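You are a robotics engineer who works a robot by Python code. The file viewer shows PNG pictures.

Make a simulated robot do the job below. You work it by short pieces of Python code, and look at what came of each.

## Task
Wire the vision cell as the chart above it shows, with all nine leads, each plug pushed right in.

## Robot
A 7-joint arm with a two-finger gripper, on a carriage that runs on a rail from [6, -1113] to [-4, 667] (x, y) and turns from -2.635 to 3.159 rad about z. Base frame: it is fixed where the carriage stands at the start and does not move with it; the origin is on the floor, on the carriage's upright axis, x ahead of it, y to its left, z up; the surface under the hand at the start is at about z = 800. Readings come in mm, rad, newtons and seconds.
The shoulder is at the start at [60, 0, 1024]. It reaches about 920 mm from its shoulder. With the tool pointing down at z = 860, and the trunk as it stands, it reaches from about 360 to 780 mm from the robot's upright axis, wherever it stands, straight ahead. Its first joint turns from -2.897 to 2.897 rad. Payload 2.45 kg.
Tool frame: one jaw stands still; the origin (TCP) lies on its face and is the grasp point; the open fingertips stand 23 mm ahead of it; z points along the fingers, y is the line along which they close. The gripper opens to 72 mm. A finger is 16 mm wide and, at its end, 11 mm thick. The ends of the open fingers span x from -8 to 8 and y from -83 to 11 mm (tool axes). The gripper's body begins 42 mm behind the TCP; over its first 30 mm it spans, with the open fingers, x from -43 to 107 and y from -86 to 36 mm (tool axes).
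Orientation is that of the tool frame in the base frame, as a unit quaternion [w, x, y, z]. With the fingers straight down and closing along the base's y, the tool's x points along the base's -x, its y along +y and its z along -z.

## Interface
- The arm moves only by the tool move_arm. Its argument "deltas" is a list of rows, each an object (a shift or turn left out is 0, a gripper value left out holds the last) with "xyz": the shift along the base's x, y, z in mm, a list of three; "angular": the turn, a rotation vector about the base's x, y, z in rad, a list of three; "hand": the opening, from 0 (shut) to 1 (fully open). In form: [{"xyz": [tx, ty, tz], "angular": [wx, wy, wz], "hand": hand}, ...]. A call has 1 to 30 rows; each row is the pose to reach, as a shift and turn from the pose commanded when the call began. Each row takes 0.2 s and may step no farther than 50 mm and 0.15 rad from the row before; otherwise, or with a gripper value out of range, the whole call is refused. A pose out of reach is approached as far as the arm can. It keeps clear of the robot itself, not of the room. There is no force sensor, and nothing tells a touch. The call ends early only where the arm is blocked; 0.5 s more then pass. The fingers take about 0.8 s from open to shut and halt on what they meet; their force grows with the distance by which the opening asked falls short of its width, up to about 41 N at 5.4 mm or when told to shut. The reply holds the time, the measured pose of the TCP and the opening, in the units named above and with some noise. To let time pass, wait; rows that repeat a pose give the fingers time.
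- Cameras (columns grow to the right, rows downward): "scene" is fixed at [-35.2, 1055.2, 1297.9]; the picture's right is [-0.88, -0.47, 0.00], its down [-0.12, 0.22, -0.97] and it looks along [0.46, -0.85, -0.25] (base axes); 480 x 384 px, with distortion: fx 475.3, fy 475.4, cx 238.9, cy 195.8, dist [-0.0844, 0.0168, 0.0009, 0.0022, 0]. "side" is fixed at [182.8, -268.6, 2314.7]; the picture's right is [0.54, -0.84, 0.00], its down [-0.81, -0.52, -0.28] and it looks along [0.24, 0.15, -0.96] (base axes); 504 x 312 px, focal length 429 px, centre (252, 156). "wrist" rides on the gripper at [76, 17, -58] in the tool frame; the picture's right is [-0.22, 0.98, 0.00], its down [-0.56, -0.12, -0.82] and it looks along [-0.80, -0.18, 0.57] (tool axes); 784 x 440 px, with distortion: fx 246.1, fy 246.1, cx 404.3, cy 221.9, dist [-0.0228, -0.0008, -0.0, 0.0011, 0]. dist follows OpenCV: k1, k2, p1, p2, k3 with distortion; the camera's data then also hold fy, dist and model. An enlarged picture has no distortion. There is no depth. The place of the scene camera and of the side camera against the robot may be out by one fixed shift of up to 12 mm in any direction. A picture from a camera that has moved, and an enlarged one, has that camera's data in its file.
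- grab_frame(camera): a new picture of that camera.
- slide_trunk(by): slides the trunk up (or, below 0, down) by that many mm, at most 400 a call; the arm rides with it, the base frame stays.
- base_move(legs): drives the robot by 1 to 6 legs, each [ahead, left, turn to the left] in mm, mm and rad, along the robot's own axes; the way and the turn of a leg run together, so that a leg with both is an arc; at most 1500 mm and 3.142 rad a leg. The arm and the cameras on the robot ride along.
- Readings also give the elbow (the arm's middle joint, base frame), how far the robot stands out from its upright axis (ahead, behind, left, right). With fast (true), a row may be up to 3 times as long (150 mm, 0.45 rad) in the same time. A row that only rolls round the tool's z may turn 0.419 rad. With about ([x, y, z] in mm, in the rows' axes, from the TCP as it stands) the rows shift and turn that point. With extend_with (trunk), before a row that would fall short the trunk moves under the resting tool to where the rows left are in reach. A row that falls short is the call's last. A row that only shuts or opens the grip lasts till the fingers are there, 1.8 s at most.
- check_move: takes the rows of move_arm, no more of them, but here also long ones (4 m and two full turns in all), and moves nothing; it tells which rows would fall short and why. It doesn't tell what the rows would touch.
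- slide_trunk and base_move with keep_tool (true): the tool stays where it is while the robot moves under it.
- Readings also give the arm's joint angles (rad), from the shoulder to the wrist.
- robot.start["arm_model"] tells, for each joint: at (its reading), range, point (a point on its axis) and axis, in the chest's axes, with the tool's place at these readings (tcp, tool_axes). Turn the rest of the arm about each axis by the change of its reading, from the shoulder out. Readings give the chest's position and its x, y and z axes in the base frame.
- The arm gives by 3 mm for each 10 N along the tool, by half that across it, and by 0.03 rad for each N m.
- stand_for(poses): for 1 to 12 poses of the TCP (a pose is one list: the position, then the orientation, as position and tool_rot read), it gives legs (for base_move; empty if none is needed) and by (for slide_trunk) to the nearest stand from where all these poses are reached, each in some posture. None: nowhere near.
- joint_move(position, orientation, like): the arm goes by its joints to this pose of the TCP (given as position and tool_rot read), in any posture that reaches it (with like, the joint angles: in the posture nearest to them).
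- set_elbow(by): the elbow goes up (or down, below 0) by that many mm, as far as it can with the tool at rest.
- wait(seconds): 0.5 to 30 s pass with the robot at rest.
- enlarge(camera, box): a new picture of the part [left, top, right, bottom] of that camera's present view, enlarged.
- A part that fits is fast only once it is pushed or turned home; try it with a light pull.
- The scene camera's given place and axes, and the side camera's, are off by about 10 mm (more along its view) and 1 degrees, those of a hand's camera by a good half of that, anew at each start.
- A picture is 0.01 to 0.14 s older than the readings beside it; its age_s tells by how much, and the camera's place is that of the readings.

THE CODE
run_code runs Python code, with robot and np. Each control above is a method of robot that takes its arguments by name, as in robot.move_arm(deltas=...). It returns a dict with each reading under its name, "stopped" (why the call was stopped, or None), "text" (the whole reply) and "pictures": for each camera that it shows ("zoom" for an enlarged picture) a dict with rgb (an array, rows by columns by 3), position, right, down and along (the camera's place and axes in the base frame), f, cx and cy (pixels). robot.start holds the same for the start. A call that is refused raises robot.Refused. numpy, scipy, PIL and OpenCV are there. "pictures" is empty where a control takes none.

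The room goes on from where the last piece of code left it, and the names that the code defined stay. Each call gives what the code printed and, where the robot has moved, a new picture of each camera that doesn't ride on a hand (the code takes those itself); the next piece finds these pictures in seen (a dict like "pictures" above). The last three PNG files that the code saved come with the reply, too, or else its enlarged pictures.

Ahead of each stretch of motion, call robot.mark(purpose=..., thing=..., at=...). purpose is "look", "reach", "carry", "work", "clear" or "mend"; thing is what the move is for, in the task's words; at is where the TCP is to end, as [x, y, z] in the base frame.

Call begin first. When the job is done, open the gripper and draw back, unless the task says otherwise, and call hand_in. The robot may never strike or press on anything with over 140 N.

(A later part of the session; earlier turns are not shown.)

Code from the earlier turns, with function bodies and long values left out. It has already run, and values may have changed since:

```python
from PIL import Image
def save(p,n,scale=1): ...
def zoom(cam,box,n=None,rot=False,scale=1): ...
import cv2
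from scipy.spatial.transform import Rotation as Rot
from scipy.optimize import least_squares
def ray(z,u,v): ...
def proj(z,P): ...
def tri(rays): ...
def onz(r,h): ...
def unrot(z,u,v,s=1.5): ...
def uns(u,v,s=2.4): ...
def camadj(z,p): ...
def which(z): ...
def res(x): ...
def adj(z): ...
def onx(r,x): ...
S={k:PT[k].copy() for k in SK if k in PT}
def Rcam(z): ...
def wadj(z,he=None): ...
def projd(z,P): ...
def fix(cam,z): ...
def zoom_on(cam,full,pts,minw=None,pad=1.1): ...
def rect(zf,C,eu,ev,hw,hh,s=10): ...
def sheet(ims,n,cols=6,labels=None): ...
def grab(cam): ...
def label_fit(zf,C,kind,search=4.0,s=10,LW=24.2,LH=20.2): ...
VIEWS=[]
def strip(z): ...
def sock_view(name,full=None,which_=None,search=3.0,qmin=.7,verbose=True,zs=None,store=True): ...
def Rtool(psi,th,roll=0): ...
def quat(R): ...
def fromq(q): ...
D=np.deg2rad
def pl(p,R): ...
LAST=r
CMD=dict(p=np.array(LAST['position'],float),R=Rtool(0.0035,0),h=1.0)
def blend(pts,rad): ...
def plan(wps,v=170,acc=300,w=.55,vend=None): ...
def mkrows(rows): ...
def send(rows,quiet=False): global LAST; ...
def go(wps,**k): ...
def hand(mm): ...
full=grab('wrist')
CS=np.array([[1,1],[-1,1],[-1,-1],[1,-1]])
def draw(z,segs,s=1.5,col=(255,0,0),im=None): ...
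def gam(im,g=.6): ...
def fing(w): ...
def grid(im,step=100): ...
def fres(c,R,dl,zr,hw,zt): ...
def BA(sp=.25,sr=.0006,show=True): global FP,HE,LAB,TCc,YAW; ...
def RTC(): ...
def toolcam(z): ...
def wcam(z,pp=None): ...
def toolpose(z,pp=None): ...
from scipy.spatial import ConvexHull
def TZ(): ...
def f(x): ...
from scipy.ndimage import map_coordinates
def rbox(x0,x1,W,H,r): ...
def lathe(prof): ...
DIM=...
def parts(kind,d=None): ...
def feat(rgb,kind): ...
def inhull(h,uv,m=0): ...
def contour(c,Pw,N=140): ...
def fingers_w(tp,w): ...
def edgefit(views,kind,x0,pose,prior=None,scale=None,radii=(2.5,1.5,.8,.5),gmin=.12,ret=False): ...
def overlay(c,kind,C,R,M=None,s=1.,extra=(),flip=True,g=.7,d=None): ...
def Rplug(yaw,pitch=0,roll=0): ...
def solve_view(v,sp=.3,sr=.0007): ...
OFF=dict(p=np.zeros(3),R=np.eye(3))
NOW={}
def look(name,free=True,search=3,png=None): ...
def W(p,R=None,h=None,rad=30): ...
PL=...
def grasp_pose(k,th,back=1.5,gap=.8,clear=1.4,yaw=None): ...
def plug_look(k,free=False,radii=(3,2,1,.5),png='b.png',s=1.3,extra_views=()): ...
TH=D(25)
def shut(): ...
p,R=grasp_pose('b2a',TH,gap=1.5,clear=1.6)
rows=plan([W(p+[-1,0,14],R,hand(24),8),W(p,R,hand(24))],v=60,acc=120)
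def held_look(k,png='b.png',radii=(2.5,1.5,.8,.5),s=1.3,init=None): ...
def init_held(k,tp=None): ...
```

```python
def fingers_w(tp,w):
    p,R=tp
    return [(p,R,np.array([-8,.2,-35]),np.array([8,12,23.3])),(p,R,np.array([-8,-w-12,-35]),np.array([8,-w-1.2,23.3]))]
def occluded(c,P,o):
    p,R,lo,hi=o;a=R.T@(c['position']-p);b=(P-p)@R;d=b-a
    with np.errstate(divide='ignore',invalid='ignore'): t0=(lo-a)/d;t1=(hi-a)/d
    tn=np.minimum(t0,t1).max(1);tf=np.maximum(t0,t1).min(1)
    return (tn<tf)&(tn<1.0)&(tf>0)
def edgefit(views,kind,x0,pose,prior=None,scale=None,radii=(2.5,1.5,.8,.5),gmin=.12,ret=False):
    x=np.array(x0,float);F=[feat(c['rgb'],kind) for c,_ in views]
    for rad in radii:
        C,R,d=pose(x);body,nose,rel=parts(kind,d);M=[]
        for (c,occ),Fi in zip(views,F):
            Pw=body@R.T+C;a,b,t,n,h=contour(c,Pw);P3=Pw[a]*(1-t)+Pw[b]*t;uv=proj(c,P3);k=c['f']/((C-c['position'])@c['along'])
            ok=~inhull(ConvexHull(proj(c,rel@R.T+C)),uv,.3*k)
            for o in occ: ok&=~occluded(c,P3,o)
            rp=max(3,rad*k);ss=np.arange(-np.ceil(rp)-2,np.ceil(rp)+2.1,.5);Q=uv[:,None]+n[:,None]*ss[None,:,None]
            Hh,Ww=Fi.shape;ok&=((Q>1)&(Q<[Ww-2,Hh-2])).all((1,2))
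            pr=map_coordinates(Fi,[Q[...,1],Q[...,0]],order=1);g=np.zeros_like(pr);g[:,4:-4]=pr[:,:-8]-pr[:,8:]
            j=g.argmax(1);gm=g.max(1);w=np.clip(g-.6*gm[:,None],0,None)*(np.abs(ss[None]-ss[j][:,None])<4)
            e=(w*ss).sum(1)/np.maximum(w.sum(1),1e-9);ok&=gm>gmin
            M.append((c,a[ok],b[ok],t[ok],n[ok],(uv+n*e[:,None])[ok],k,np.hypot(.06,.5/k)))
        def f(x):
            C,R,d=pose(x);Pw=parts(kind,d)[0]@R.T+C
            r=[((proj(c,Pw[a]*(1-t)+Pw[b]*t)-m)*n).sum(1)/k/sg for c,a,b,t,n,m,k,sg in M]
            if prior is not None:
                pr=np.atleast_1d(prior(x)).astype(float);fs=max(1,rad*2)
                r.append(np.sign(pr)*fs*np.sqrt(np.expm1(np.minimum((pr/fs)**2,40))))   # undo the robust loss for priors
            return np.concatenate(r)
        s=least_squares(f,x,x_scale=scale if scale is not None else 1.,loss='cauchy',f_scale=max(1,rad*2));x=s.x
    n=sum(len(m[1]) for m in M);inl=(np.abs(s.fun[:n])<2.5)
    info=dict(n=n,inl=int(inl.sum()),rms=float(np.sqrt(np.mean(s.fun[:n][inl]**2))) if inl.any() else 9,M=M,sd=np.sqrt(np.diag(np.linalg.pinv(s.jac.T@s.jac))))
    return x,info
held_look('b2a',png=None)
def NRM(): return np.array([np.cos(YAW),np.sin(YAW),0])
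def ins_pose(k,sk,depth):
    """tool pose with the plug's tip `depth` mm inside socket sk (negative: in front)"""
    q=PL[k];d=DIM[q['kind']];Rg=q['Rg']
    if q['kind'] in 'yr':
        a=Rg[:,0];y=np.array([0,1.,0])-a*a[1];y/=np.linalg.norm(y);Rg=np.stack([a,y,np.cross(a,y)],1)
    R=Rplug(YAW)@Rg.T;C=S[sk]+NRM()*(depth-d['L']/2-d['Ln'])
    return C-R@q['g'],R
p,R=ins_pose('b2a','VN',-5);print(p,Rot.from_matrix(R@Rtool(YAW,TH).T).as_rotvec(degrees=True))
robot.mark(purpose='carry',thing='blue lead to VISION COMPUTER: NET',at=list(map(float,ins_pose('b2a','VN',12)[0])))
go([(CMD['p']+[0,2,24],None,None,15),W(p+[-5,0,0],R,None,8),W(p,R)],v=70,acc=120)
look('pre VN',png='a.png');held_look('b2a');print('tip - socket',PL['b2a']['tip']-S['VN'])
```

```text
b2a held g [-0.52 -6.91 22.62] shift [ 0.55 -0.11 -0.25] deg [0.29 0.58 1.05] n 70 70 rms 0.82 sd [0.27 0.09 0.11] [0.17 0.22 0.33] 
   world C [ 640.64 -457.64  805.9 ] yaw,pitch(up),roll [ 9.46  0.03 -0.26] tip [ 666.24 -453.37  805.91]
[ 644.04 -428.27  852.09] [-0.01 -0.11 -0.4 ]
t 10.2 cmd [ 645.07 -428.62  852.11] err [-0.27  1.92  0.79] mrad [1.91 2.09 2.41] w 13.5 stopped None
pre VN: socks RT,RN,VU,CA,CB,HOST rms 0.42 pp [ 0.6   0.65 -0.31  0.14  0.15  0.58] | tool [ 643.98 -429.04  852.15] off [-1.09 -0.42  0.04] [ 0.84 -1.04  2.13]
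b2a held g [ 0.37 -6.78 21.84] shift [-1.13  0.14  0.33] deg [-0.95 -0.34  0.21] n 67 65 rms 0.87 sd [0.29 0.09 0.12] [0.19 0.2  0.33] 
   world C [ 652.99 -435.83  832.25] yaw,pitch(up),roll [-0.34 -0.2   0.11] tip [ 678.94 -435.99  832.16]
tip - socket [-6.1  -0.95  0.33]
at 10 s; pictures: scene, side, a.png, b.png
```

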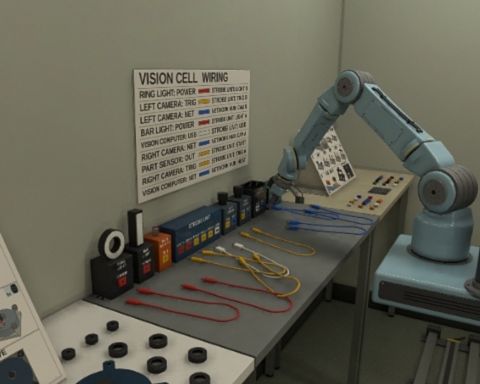

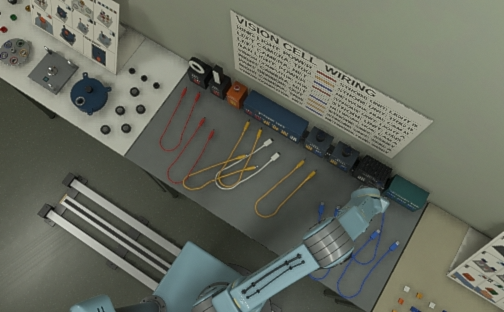

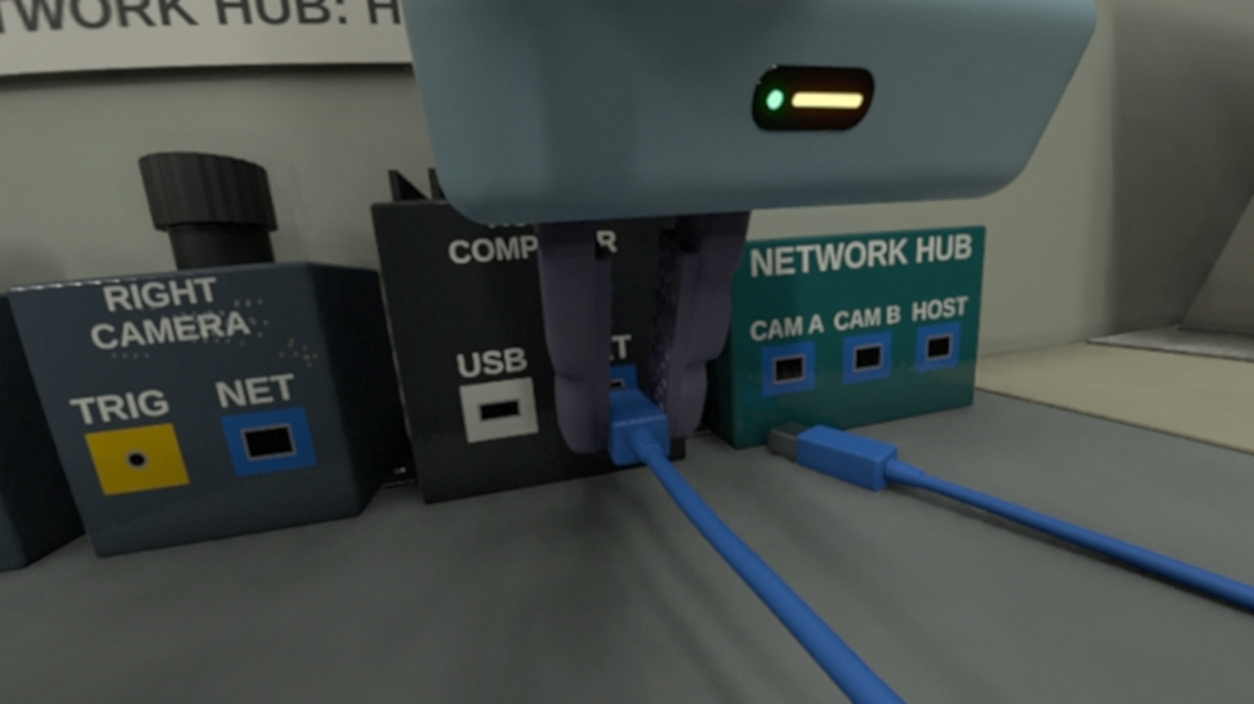

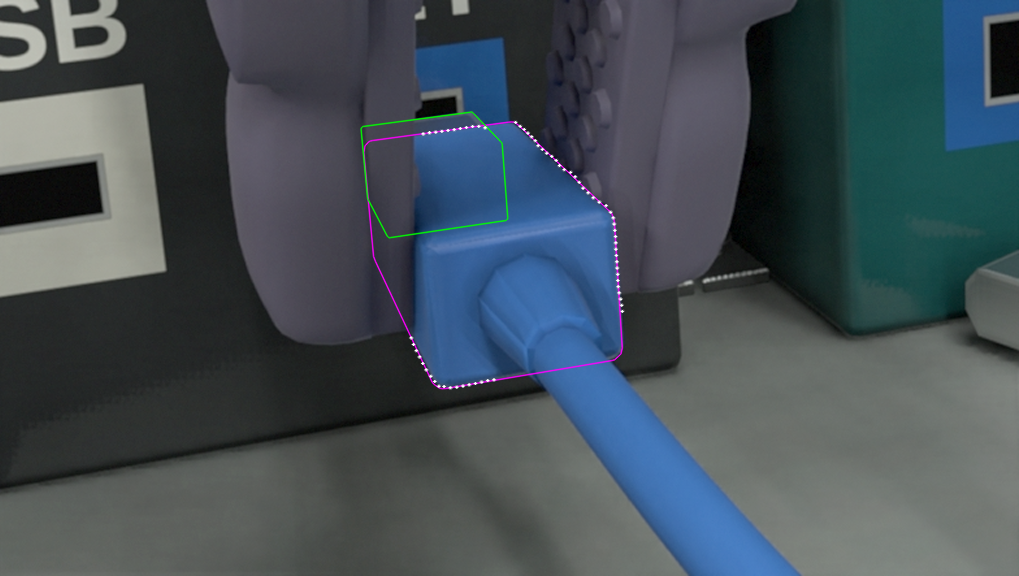

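```python
def held_look(k,png='b.png',radii=(2.5,1.5,.8,.5),s=1.3,sx=.25,quiet=False):
    q=PL[k];kind=q['kind'];d=DIM[kind];p,R=NOW['p'],NOW['R']
    g0,Rg0=q['g0'].copy(),q['Rg0'];g0[1]=-q['wg']/2
    C0=p+R@g0;pts=C0+np.array([[a,b,c] for a in(-24,34) for b in(-16,16) for c in(-10,10)])@(R@Rg0).T
    z=zoom_on('wrist',NOW['full'],pts);c=wcam(z,NOW['pp']);occ=fingers_w((p,R),NOW['w'])
    def pose(x): return p+R@(g0+Rg0@x[:3]),R@Rg0@Rplug(x[3],x[4],x[5]),d
    def prior(x): return [x[0]/sx,x[1]/.2,x[2]/.5,x[3]/.002,x[4]/.02,x[5]/(.005 if kind in'bw' else .001)]
    x,info=edgefit([(c,occ)],kind,np.zeros(6),pose,prior=prior,scale=[1,1,1,.05,.05,.05],radii=radii)
    C,Rp,_=pose(x);q['g']=R.T@(C-p);q['Rg']=R.T@Rp;e=Rot.from_matrix(Rp).as_euler('ZYX',degrees=True)
    tip=C+Rp[:,0]*(d['L']/2+d['Ln'])
    print(k,'held g',q['g'],'shift',x[:3],'deg',np.rad2deg(x[3:]),'n',info['n'],info['inl'],'rms %.2f'%info['rms'],'| ypr',e*[1,-1,1],'tip',tip)
    q.update(C=C,Rw=Rp,tip=tip,view=(c,occ))
    im=overlay(c,kind,C,Rp,info['M'][0],s)
    if png: Image.fromarray(np.ascontiguousarray(im)).save(png)
    return im
def init_held(k,tp=None):
    q=PL[k];p,R=tp or (NOW['p'],NOW['R']);g=R.T@(q['C']-p);q['wg']=LAST['width'];g[1]=-q['wg']/2
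    Rp=R.T@Rplug(q['yaw'],q['pitch'],0);a=Rp[:,0].copy();a[1]=0;a/=np.linalg.norm(a);y=np.array([0,1.,0])
    q['g0'],q['Rg0']=g,np.stack([a,y,np.cross(a,y)],1);q['g'],q['Rg']=q['g0'].copy(),q['Rg0'].copy()
q=PL['b2a'];th=TH+.0019;a=np.array([-np.cos(th),0,np.sin(th)]);q['g0']=np.array([-.41,-6.75,22.58]);q['Rg0']=np.stack([a,[0,1,0],np.cross(a,[0,1,0])],1);q['wg']=13.5
held_look('b2a',png=None);print('tip - socket',PL['b2a']['tip']-S['VN'])
def line(p1,R1,n,h=None):
    p0,R0=CMD['p'],CMD['R'];return [(p0+(p1-p0)*t,R0,CMD['h'] if h is None else h) for t in np.linspace(0,1,n+1)[1:]]
def push_rows(k,sk,depths):
    rows=[]
    for dp in depths:
        p,R=ins_pose(k,sk,dp);p,R,_,_=W(p,R);rows.append((p,R,CMD['h']))
    return rows
robot.mark(purpose='work',thing='blue plug into VISION COMPUTER: NET',at=list(map(float,ins_pose('b2a','VN',12)[0])))
send(push_rows('b2a','VN',[-3,-1,1.5,4.5,8,11,13,14]))
look('in VN',free=False,png='a.png');held_look('b2a',sx=1);print('tip - socket',PL['b2a']['tip']-S['VN'],'give',NOW['p']-OFF['p']-CMD['p'])
def side_view(sk,png='c.png',s=2.0,k=None,half=45):
    f=grab('scene');z=zoom_on('scene',f,S[sk]+[-15,0,0]+np.array([[a,0,b] for a in(-half,half) for b in(-half*.6,half*.6)]),minw=40)
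    im=cv2.resize(gam(z['rgb'],.7),None,fx=s,fy=s,interpolation=cv2.INTER_CUBIC)
    if png: Image.fromarray(im).save(png)
    return im
side_view('VN');
```

```text
b2a held g [-0.15 -6.93 22.37] shift [-0.33 -0.18  0.08] deg [-0.11 -0.02  0.06] n 67 65 rms 1.02 | ypr [ 0.1   0.12 -0.05] tip [ 679.63 -435.93  832.05]
tip - socket [-5.41 -0.9   0.21]
t 12.2 cmd [ 664.5  -427.79  851.98] err [-4.1   0.69  0.22] mrad [-0.13  6.34 -5.39] w 13.5 stopped None
in VN: socks RT,RN,VU,CA,CB,HOST rms 0.39 pp [-0.02  0.36 -0.64  0.52  0.32  1.01] | tool [ 659.22 -428.07  852.32] off [-5.28 -0.27  0.35] [ 1.3   5.26 -5.24]
b2a held g [ 0.62 -6.63 21.81] shift [-1.27  0.12  0.26] deg [-0.05 -0.94 -0.01] n 65 56 rms 0.71 | ypr [-0.07 -1.28 -0.04] tip [ 693.73 -434.74  831.69]
tip - socket [ 8.69  0.3  -0.15] give [-4.19  0.15  0.31]
at 12 s; pictures: scene, side, a.png, b.png, c.png
```

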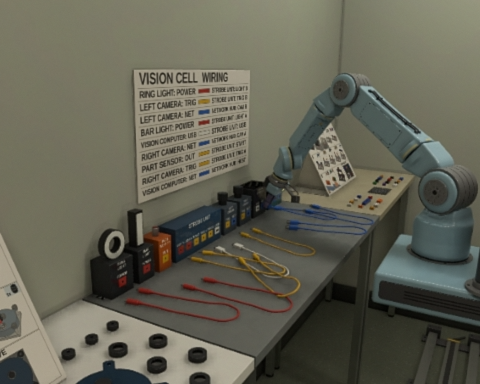

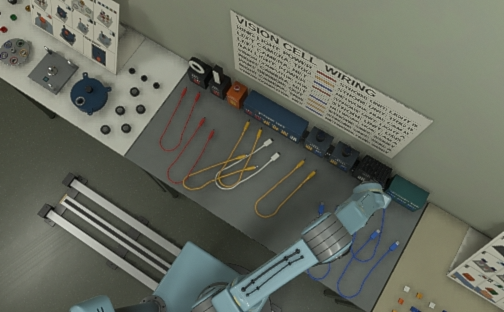

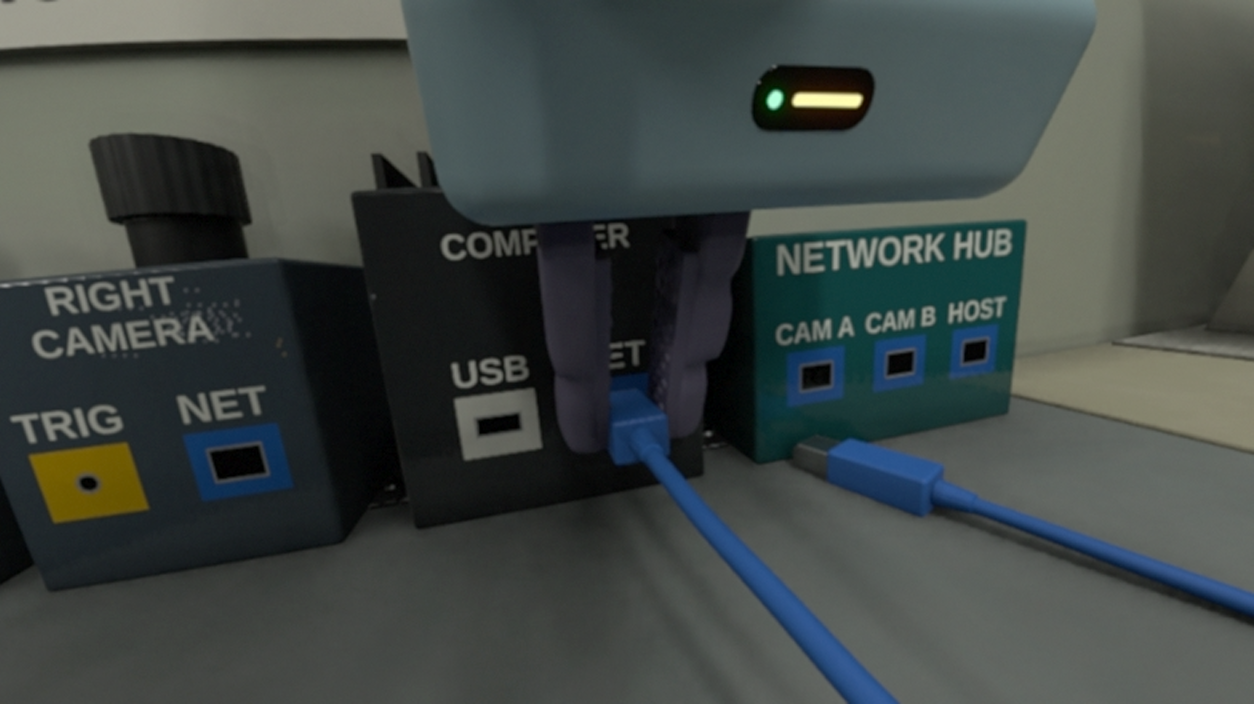

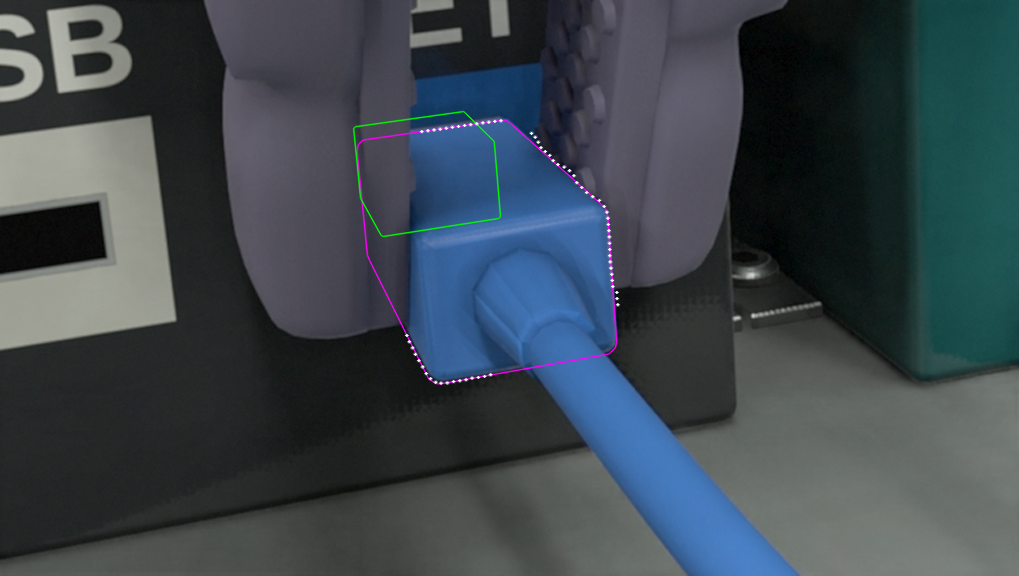

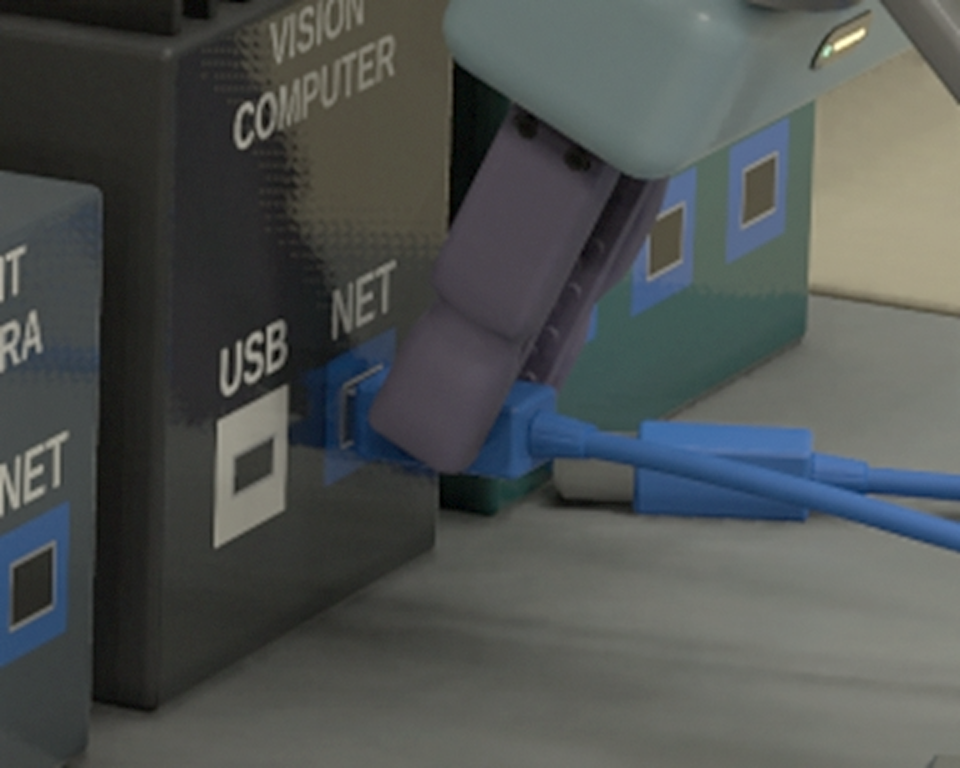

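```python
f=grab('scene');z=zoom_on('scene',f,S['VN']+[-15,0,50]+np.array([[a,0,b] for a in(-90,90) for b in(-80,80)]),minw=40)
Image.fromarray(cv2.resize(gam(z['rgb'],.6),None,fx=2.4,fy=2.4,interpolation=cv2.INTER_CUBIC)).save('a.png')
side_view('VN','b.png',2.4,half=15);
z=zoom_on('scene',f,S['VN']+[-5,0,0]+np.array([[a,0,b] for a in(-15,15) for b in(-10,10)]),minw=16)
print(z['f'],z['rgb'].shape)
Image.fromarray(cv2.resize(gam(z['rgb'],.6),None,fx=2,fy=2,interpolation=cv2.INTER_CUBIC)).save('c.png')
```

```text
7152.7 (384, 480, 3)
at 12 s; pictures: a.png, b.png, c.png
```

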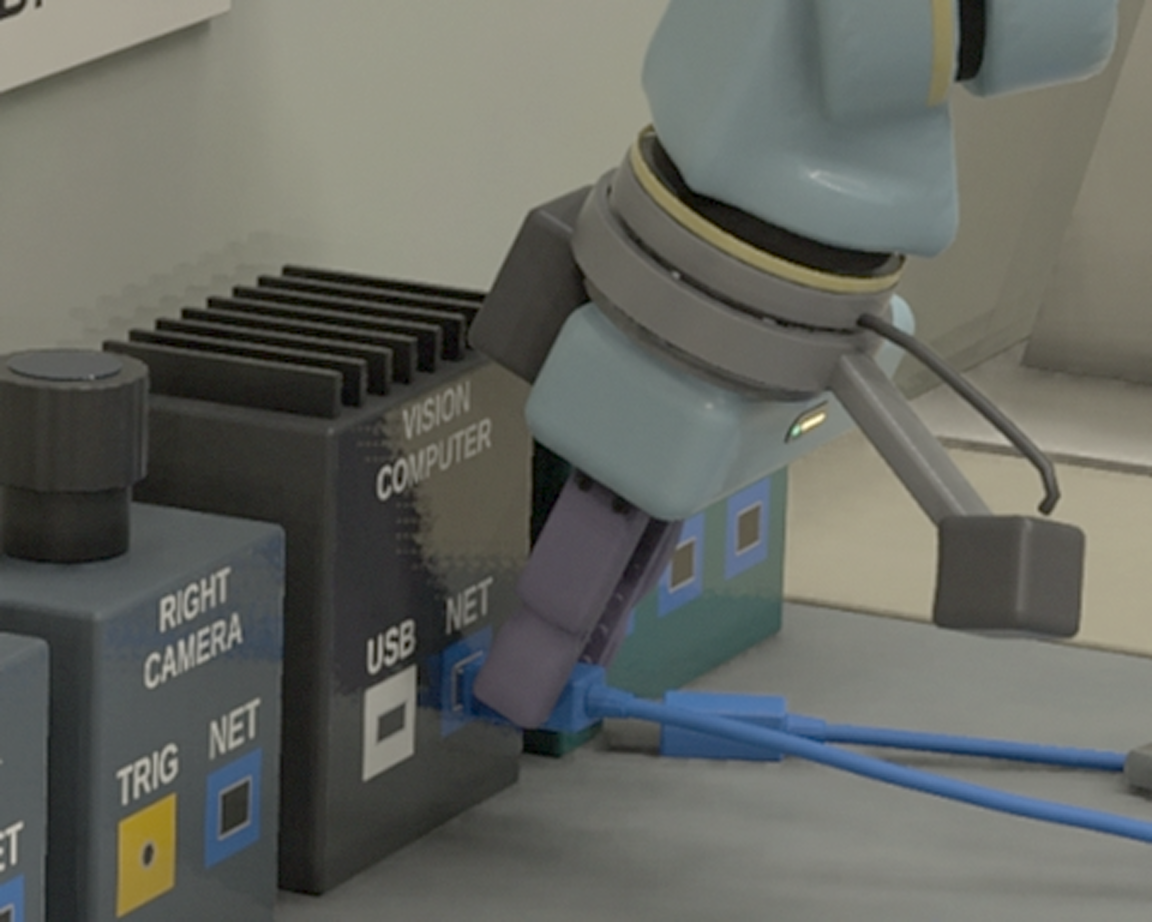

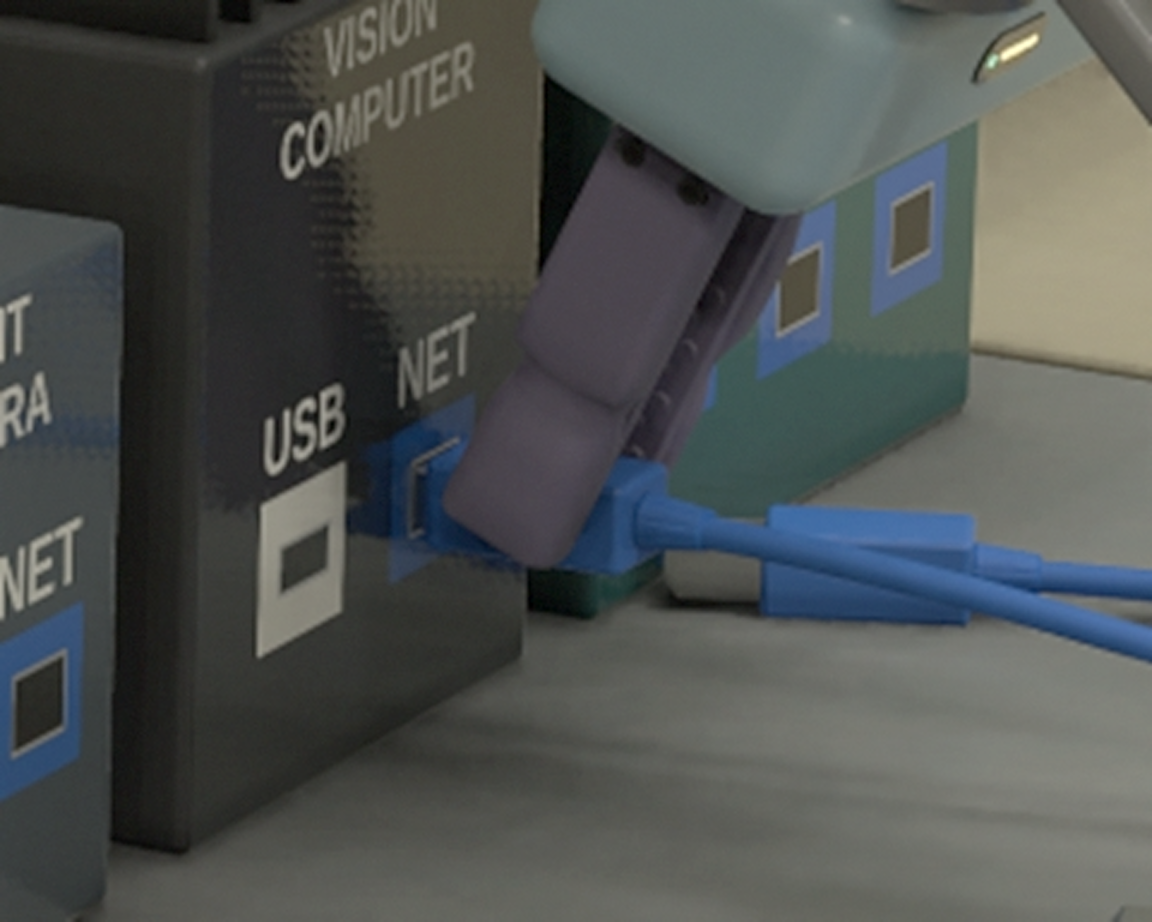

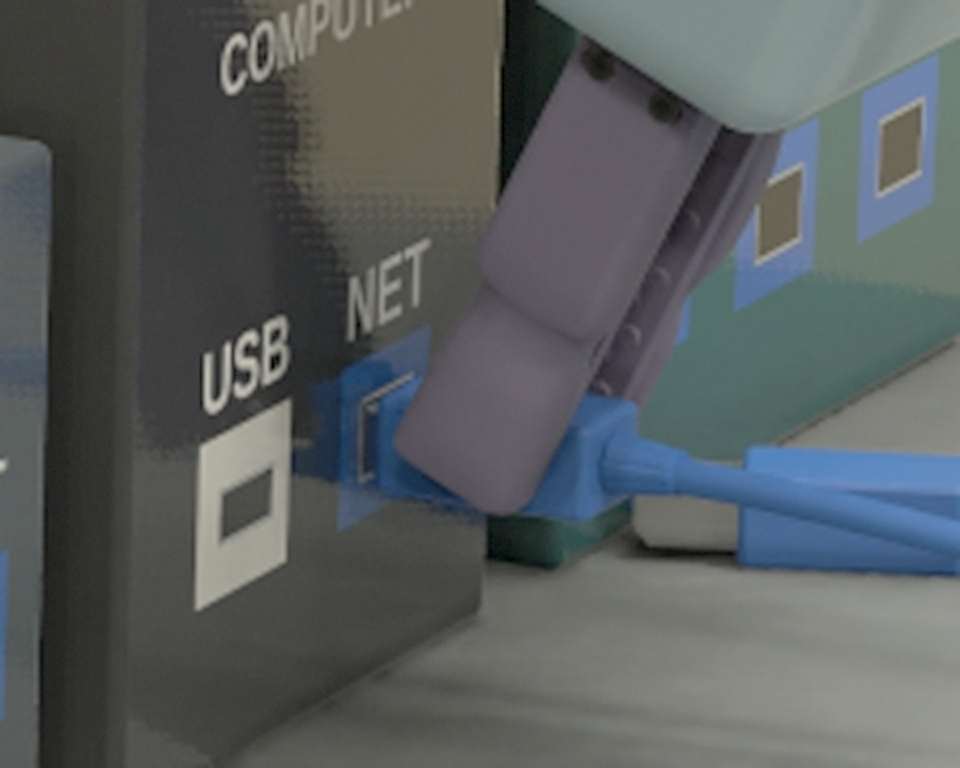

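```python
def nudge(ds,h=None):
    return [(CMD['p']+NRM()*d,CMD['R'].copy(),CMD['h'] if h is None else h) for d in ds]
send(nudge([1.3,2.5]))
look('press VN',free=False);held_look('b2a',sx=1);print('tip - socket',PL['b2a']['tip']-S['VN'],'give',NOW['p']-OFF['p']-CMD['p'])
side_view('VN','c.png',2.4,half=15);
```

```text
t 13.0 cmd [ 667.   -427.78  851.98] err [-5.4   0.38  0.22] mrad [ 1.83  6.35 -4.95] w 13.5 stopped None
press VN: socks RT,RN,VU,CA,CB,HOST rms 0.73 pp [-1.02  1.16 -0.25 -1.22  0.31  1.27] | tool [ 661.5  -428.15  852.34] off [-5.49 -0.37  0.36] [ 1.73  5.87 -5.15]
b2a held g [ 0.51 -6.62 21.59] shift [-1.25  0.13  0.5 ] deg [-0.01  0.42 -0.  ] n 50 44 rms 0.81 | ypr [-0.02  0.05 -0.01] tip [ 696.02 -434.79  832.54]
tip - socket [10.98  0.25  0.7 ] give [-4.41  0.05  0.33]
at 13 s; pictures: scene, side, b.png, c.png
```

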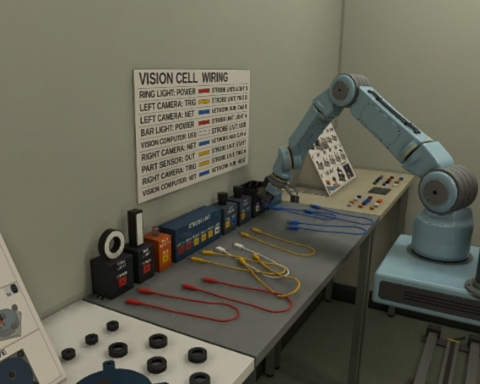

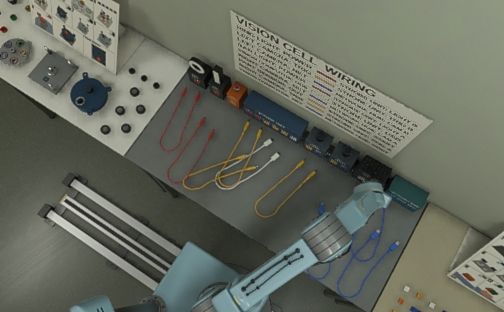

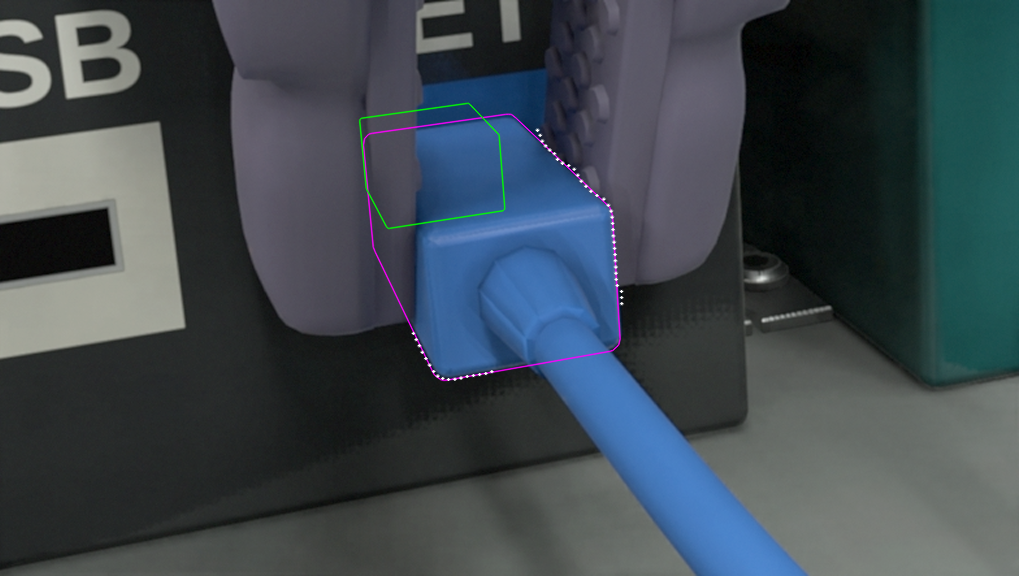

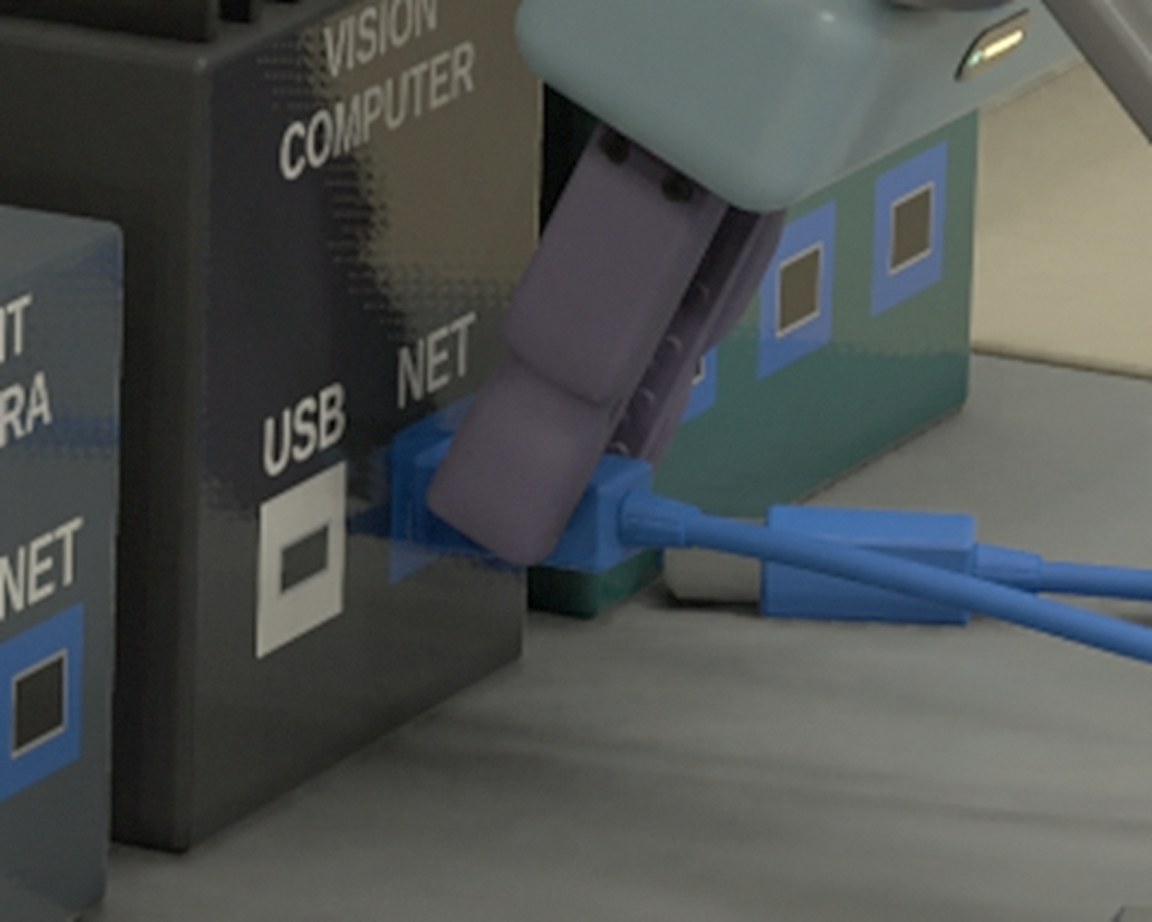

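```python
def depth(k,sk):
    q=PL[k];d=DIM[q['kind']];tip=NOW['p']+NOW['R']@(q['g0']+q['Rg0'][:,0]*(d['L']/2+d['Ln']));e=tip-S[sk]
    print('depth %.2f lat %.2f up %.2f give'%(e@NRM(),e@np.cross([0,0,1],NRM()),e[2]),NOW['p']-OFF['p']-CMD['p']);return e@NRM()
depth('b2a','VN')
send(nudge([1.8]))
look('press2 VN',free=False);depth('b2a','VN')
side_view('VN','c.png',2.,half=15);
```

```text
depth 12.23 lat 0.06 up 0.00 give [-4.41  0.05  0.33]
t 13.5 cmd [ 668.8  -427.77  851.98] err [-7.1   0.37  0.32] mrad [ 1.82 10.26 -4.96] w 13.5 stopped None
press2 VN: socks RT,RN,VU,CA,CB,HOST rms 0.30 pp [ 0.13  0.31 -0.53 -0.22  0.25  0.37] | tool [ 661.6  -428.27  852.46] off [-7.2  -0.49  0.48] [ 3.81  9.76 -4.17]
depth 12.25 lat 0.03 up -0.03 give [-6.11 -0.07  0.45]
at 14 s; pictures: scene, side, c.png
```

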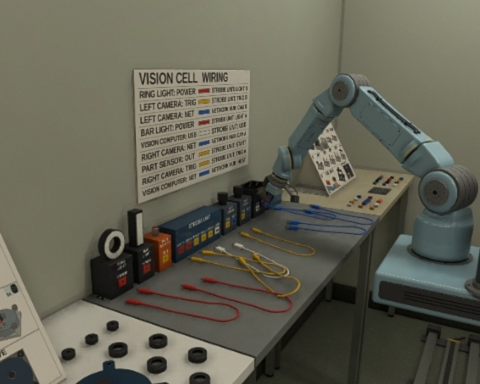

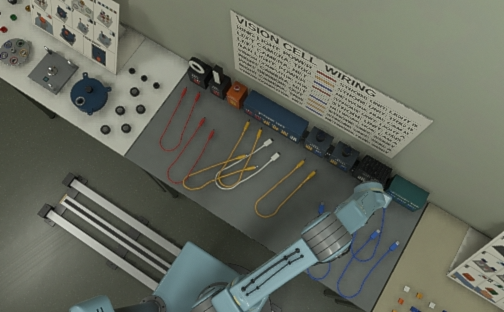

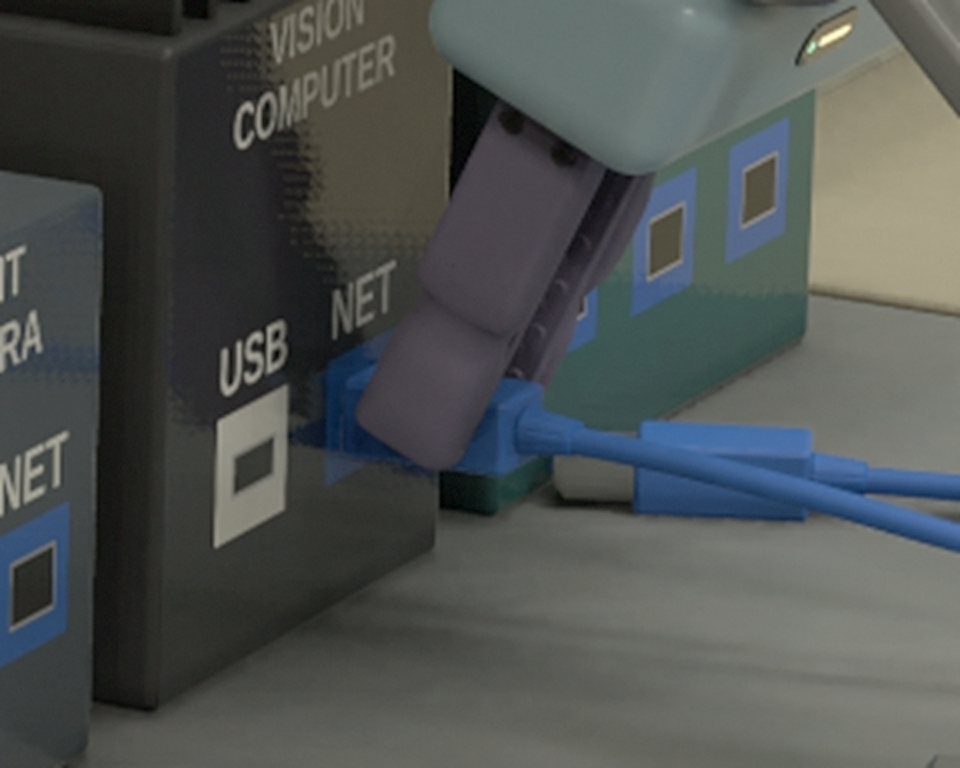

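```python
send(nudge([-4,-7.4]))
look('pull VN',free=False);depth('b2a','VN')
side_view('VN','c.png',2.,half=15);
```

```text
t 14.3 cmd [ 661.4  -427.81  851.98] err [ 0.    0.31 -0.08] mrad [ 0.54 -1.89  0.91] w 13.5 stopped None
pull VN: socks RT,RN,VU,CA,CB,HOST rms 0.59 pp [-0.28  1.31 -0.25 -0.07  0.27 -0.5 ] | tool [ 661.3  -428.29  852.08] off [-0.1  -0.48  0.1 ] [ 0.53 -2.98 -1.45]
depth 12.23 lat 0.03 up 0.07 give [ 0.99 -0.06  0.07]
at 14 s; pictures: scene, side, c.png
```

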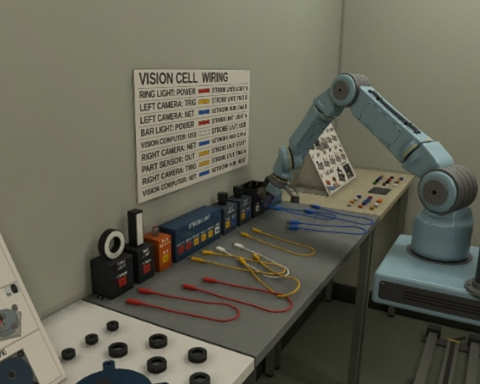

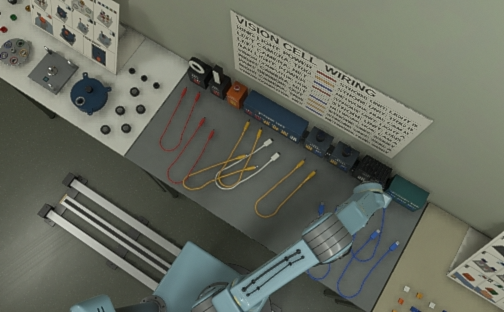

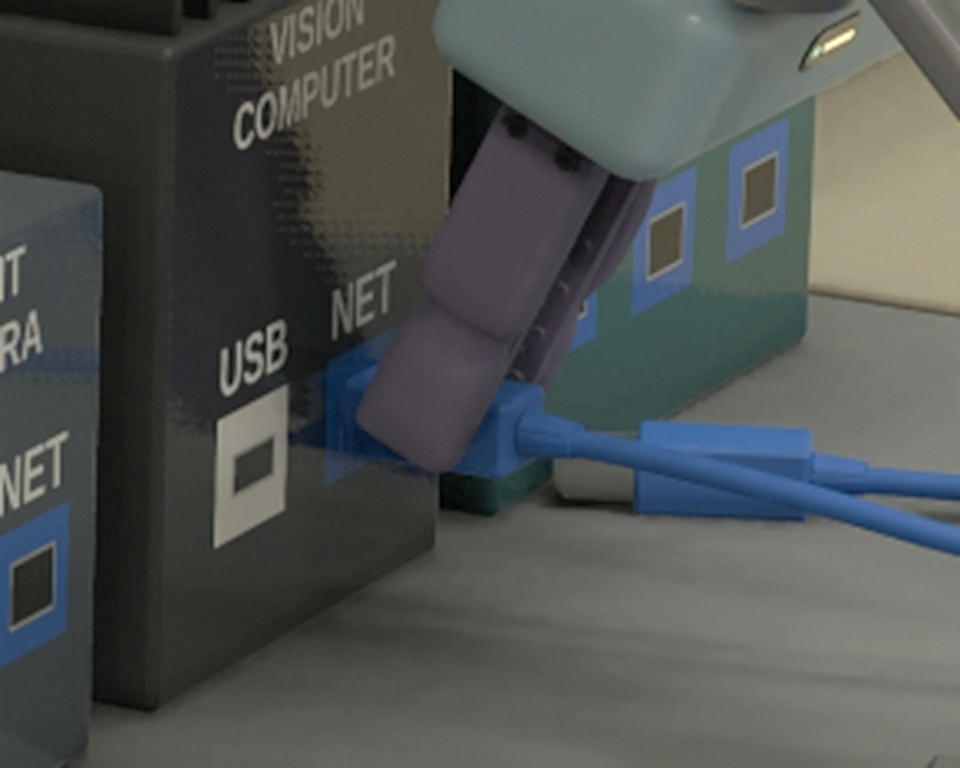

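```python
def boxpts(x,y,z,n=5): return np.array([[a,b,c] for a in np.linspace(*x,3) for b in np.linspace(*y,n) for c in np.linspace(*z,n)])
def grip_pts(w):
    return np.concatenate([boxpts((-8,8),(0,13),(-42,23)),boxpts((-8,8),(-w-13,-w),(-42,23)),boxpts((-22,22),(-86,36),(-80,-42),13),boxpts((-43,-22),(-52,5),(-88,-45),9),boxpts((-30,30),(-30,30),(-220,-80))])
CAMP=np.array([[x,y,z] for x,z in((88,-42),(107,-55),(92,-78),(72,-63)) for y in(-2,17,38)])
def devboxes():
    o=[]
    def add(y0,y1,top,sb=0): o.append((sb,y0,y1,S['VN'][2]+top))
    y=lambda k:S[k][1]
    add(y('ring')-37,y('ring')+37,54);add(y('bar')-31,y('bar')+31,54);add(y('out')-27,y('out')+27,55);add(y('SUSB')-24,y('LA')+24,63)
    add(y('LN')-22,y('LT')+22,56);add(y('RN')-22,y('RT')+22,56);add(y('VN')-30,y('VU')+30,74);add(y('VN')-28,y('VU')+28,86,2);add(y('HOST')-24,y('CA')+24,53)
    add(y('LN'),y('LT'),96,16);add(y('RN'),y('RT'),96,16);add(y('bar')-14,y('bar')+14,146,14);add(y('ring')-38,y('ring')+38,130,12);add(y('out')-10,y('out')+10,78,14)
    return o
def clearance(p,R,w):
    P=grip_pts(w)@R.T+p;fx=P[:,0]-(S['VN'][0]-YAW*(P[:,1]-S['VN'][1]));m=1e9
    for sb,y0,y1,top in devboxes():
        d=np.stack([sb-fx,np.maximum(y0-P[:,1],P[:,1]-y1),P[:,2]-top],1)
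        sd=np.linalg.norm(np.maximum(d,0),axis=1)+np.minimum(d.max(1),0);m=min(m,sd.min())
    return m,(CAMP@R.T+p)[:,2].min()-TZ()
def rows_clear(rows):
    c=np.array([clearance(p+OFF['p'],OFF['R']@R,max(h*72,12)) for p,R,h in rows]);return c.min(0)
plug_look('b2b',radii=(4,3,2,1,.5))
for th,yw in((25,23),(27,19),(27,23),(29,23),(25,15)):
    p,R=grasp_pose('b2b',D(th),gap=1.5,yaw=D(yw));print(th,yw,clearance(p,R,24))
print('insert',clearance(NOW['p'],NOW['R'],14))
```

```text
b2b C [ 658.04 -513.46  805.73] moved [ 0.27 -0.77  0.1 ] ypr [22.54  0.22  0.49] n 125 112 rms 0.50
25 23 (np.float64(2.261034017528459), np.float64(26.500545218126263))
27 19 (np.float64(7.527325599881929), np.float64(22.99618409308016))
27 23 (np.float64(4.911673916181279), np.float64(22.99618409308016))
29 23 (np.float64(7.607094415761443), np.float64(19.465511344353672))
25 15 (np.float64(7.4689504470344446), np.float64(26.500545218126263))
insert (np.float64(5.998069113435122), np.float64(52.65510305773785))
at 14 s; pictures: b.png
```

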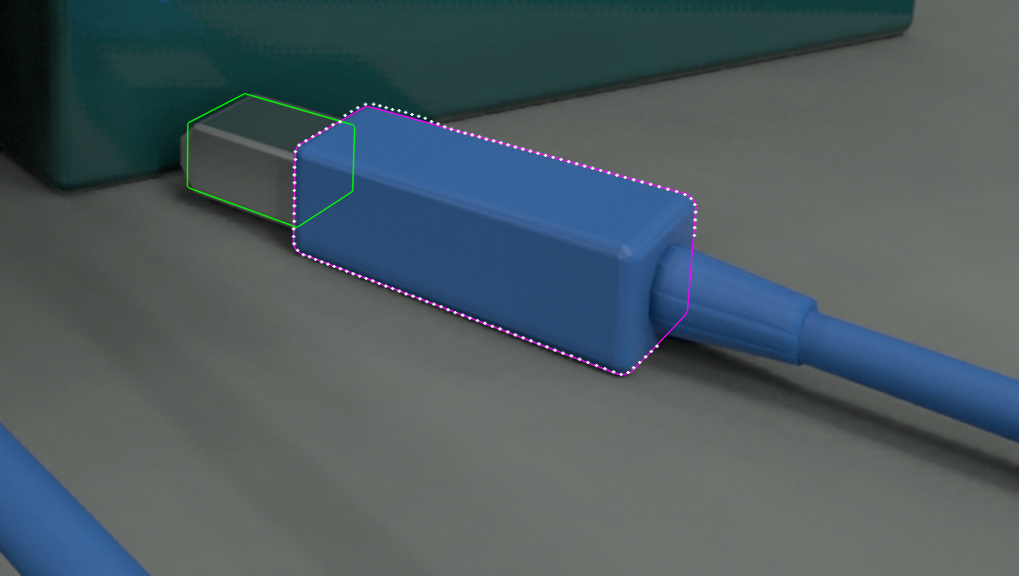

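```python
def release_rows(w,dx=1.0):
    """open a little and step the fixed jaw off the plug"""
    R=CMD['R'].copy();p=CMD['p']+NRM()*dx
    return [(p+R[:,1]*.3,R,hand(w)),(p+R[:,1]*1.2,R,hand(w))]
def plan_from(rows,wps,**k):
    sv=dict(CMD)
    if rows: CMD['p'],CMD['R'],CMD['h']=rows[-1]
    try: out=plan(wps,**k)
    finally: CMD.update(sv)
    return rows+out
TH=D(27);p,R=grasp_pose('b2b',TH,gap=1.8,yaw=D(21))
robot.mark(purpose='clear',thing='blue plug in VISION COMPUTER: NET',at=list(map(float,NOW['p']+[-8,1,22])))
rows=release_rows(22)
rows=plan_from(rows,[(rows[-1][0]+[-9,0,24],None,None,14),W(p+[-8,10,46],R,hand(24),25),W(p+[-5,0,26],R,hand(24))],v=110,acc=200)
print(len(rows),rows_clear(rows))
send(rows[:2])
robot.mark(purpose='reach',thing='other plug of the blue lead, for NETWORK HUB: HOST',at=list(map(float,p)))
send(rows[2:])
look('hover b2b',png='a.png');plug_look('b2b');
```

```text
11 [ 5.82 49.  ]
t 15.2 cmd [ 662.39 -426.61  851.97] err [-1.19 -0.29 -0.17] mrad [-0.97 -3.85 -1.47] w 21.8 stopped None
t 17.5 cmd [ 640.09 -508.56  851.32] err [-0.69  1.46 -0.62] mrad [3.56 2.93 0.31] w 24.0 stopped None
hover b2b: socks LT,LN,RT,RN,HOST rms 0.55 pp [-0.33  0.36  0.98  0.48 -0.37 -0.49] | tool [ 639.88 -508.45  851.66] off [-0.21  0.11  0.33] [0.87 4.09 1.16]
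b2b C [ 657.97 -513.14  805.94] moved [-0.07  0.32  0.21] ypr [22.21  0.07  0.24] n 118 105 rms 0.90
at 17 s; pictures: scene, side, a.png, b.png
```

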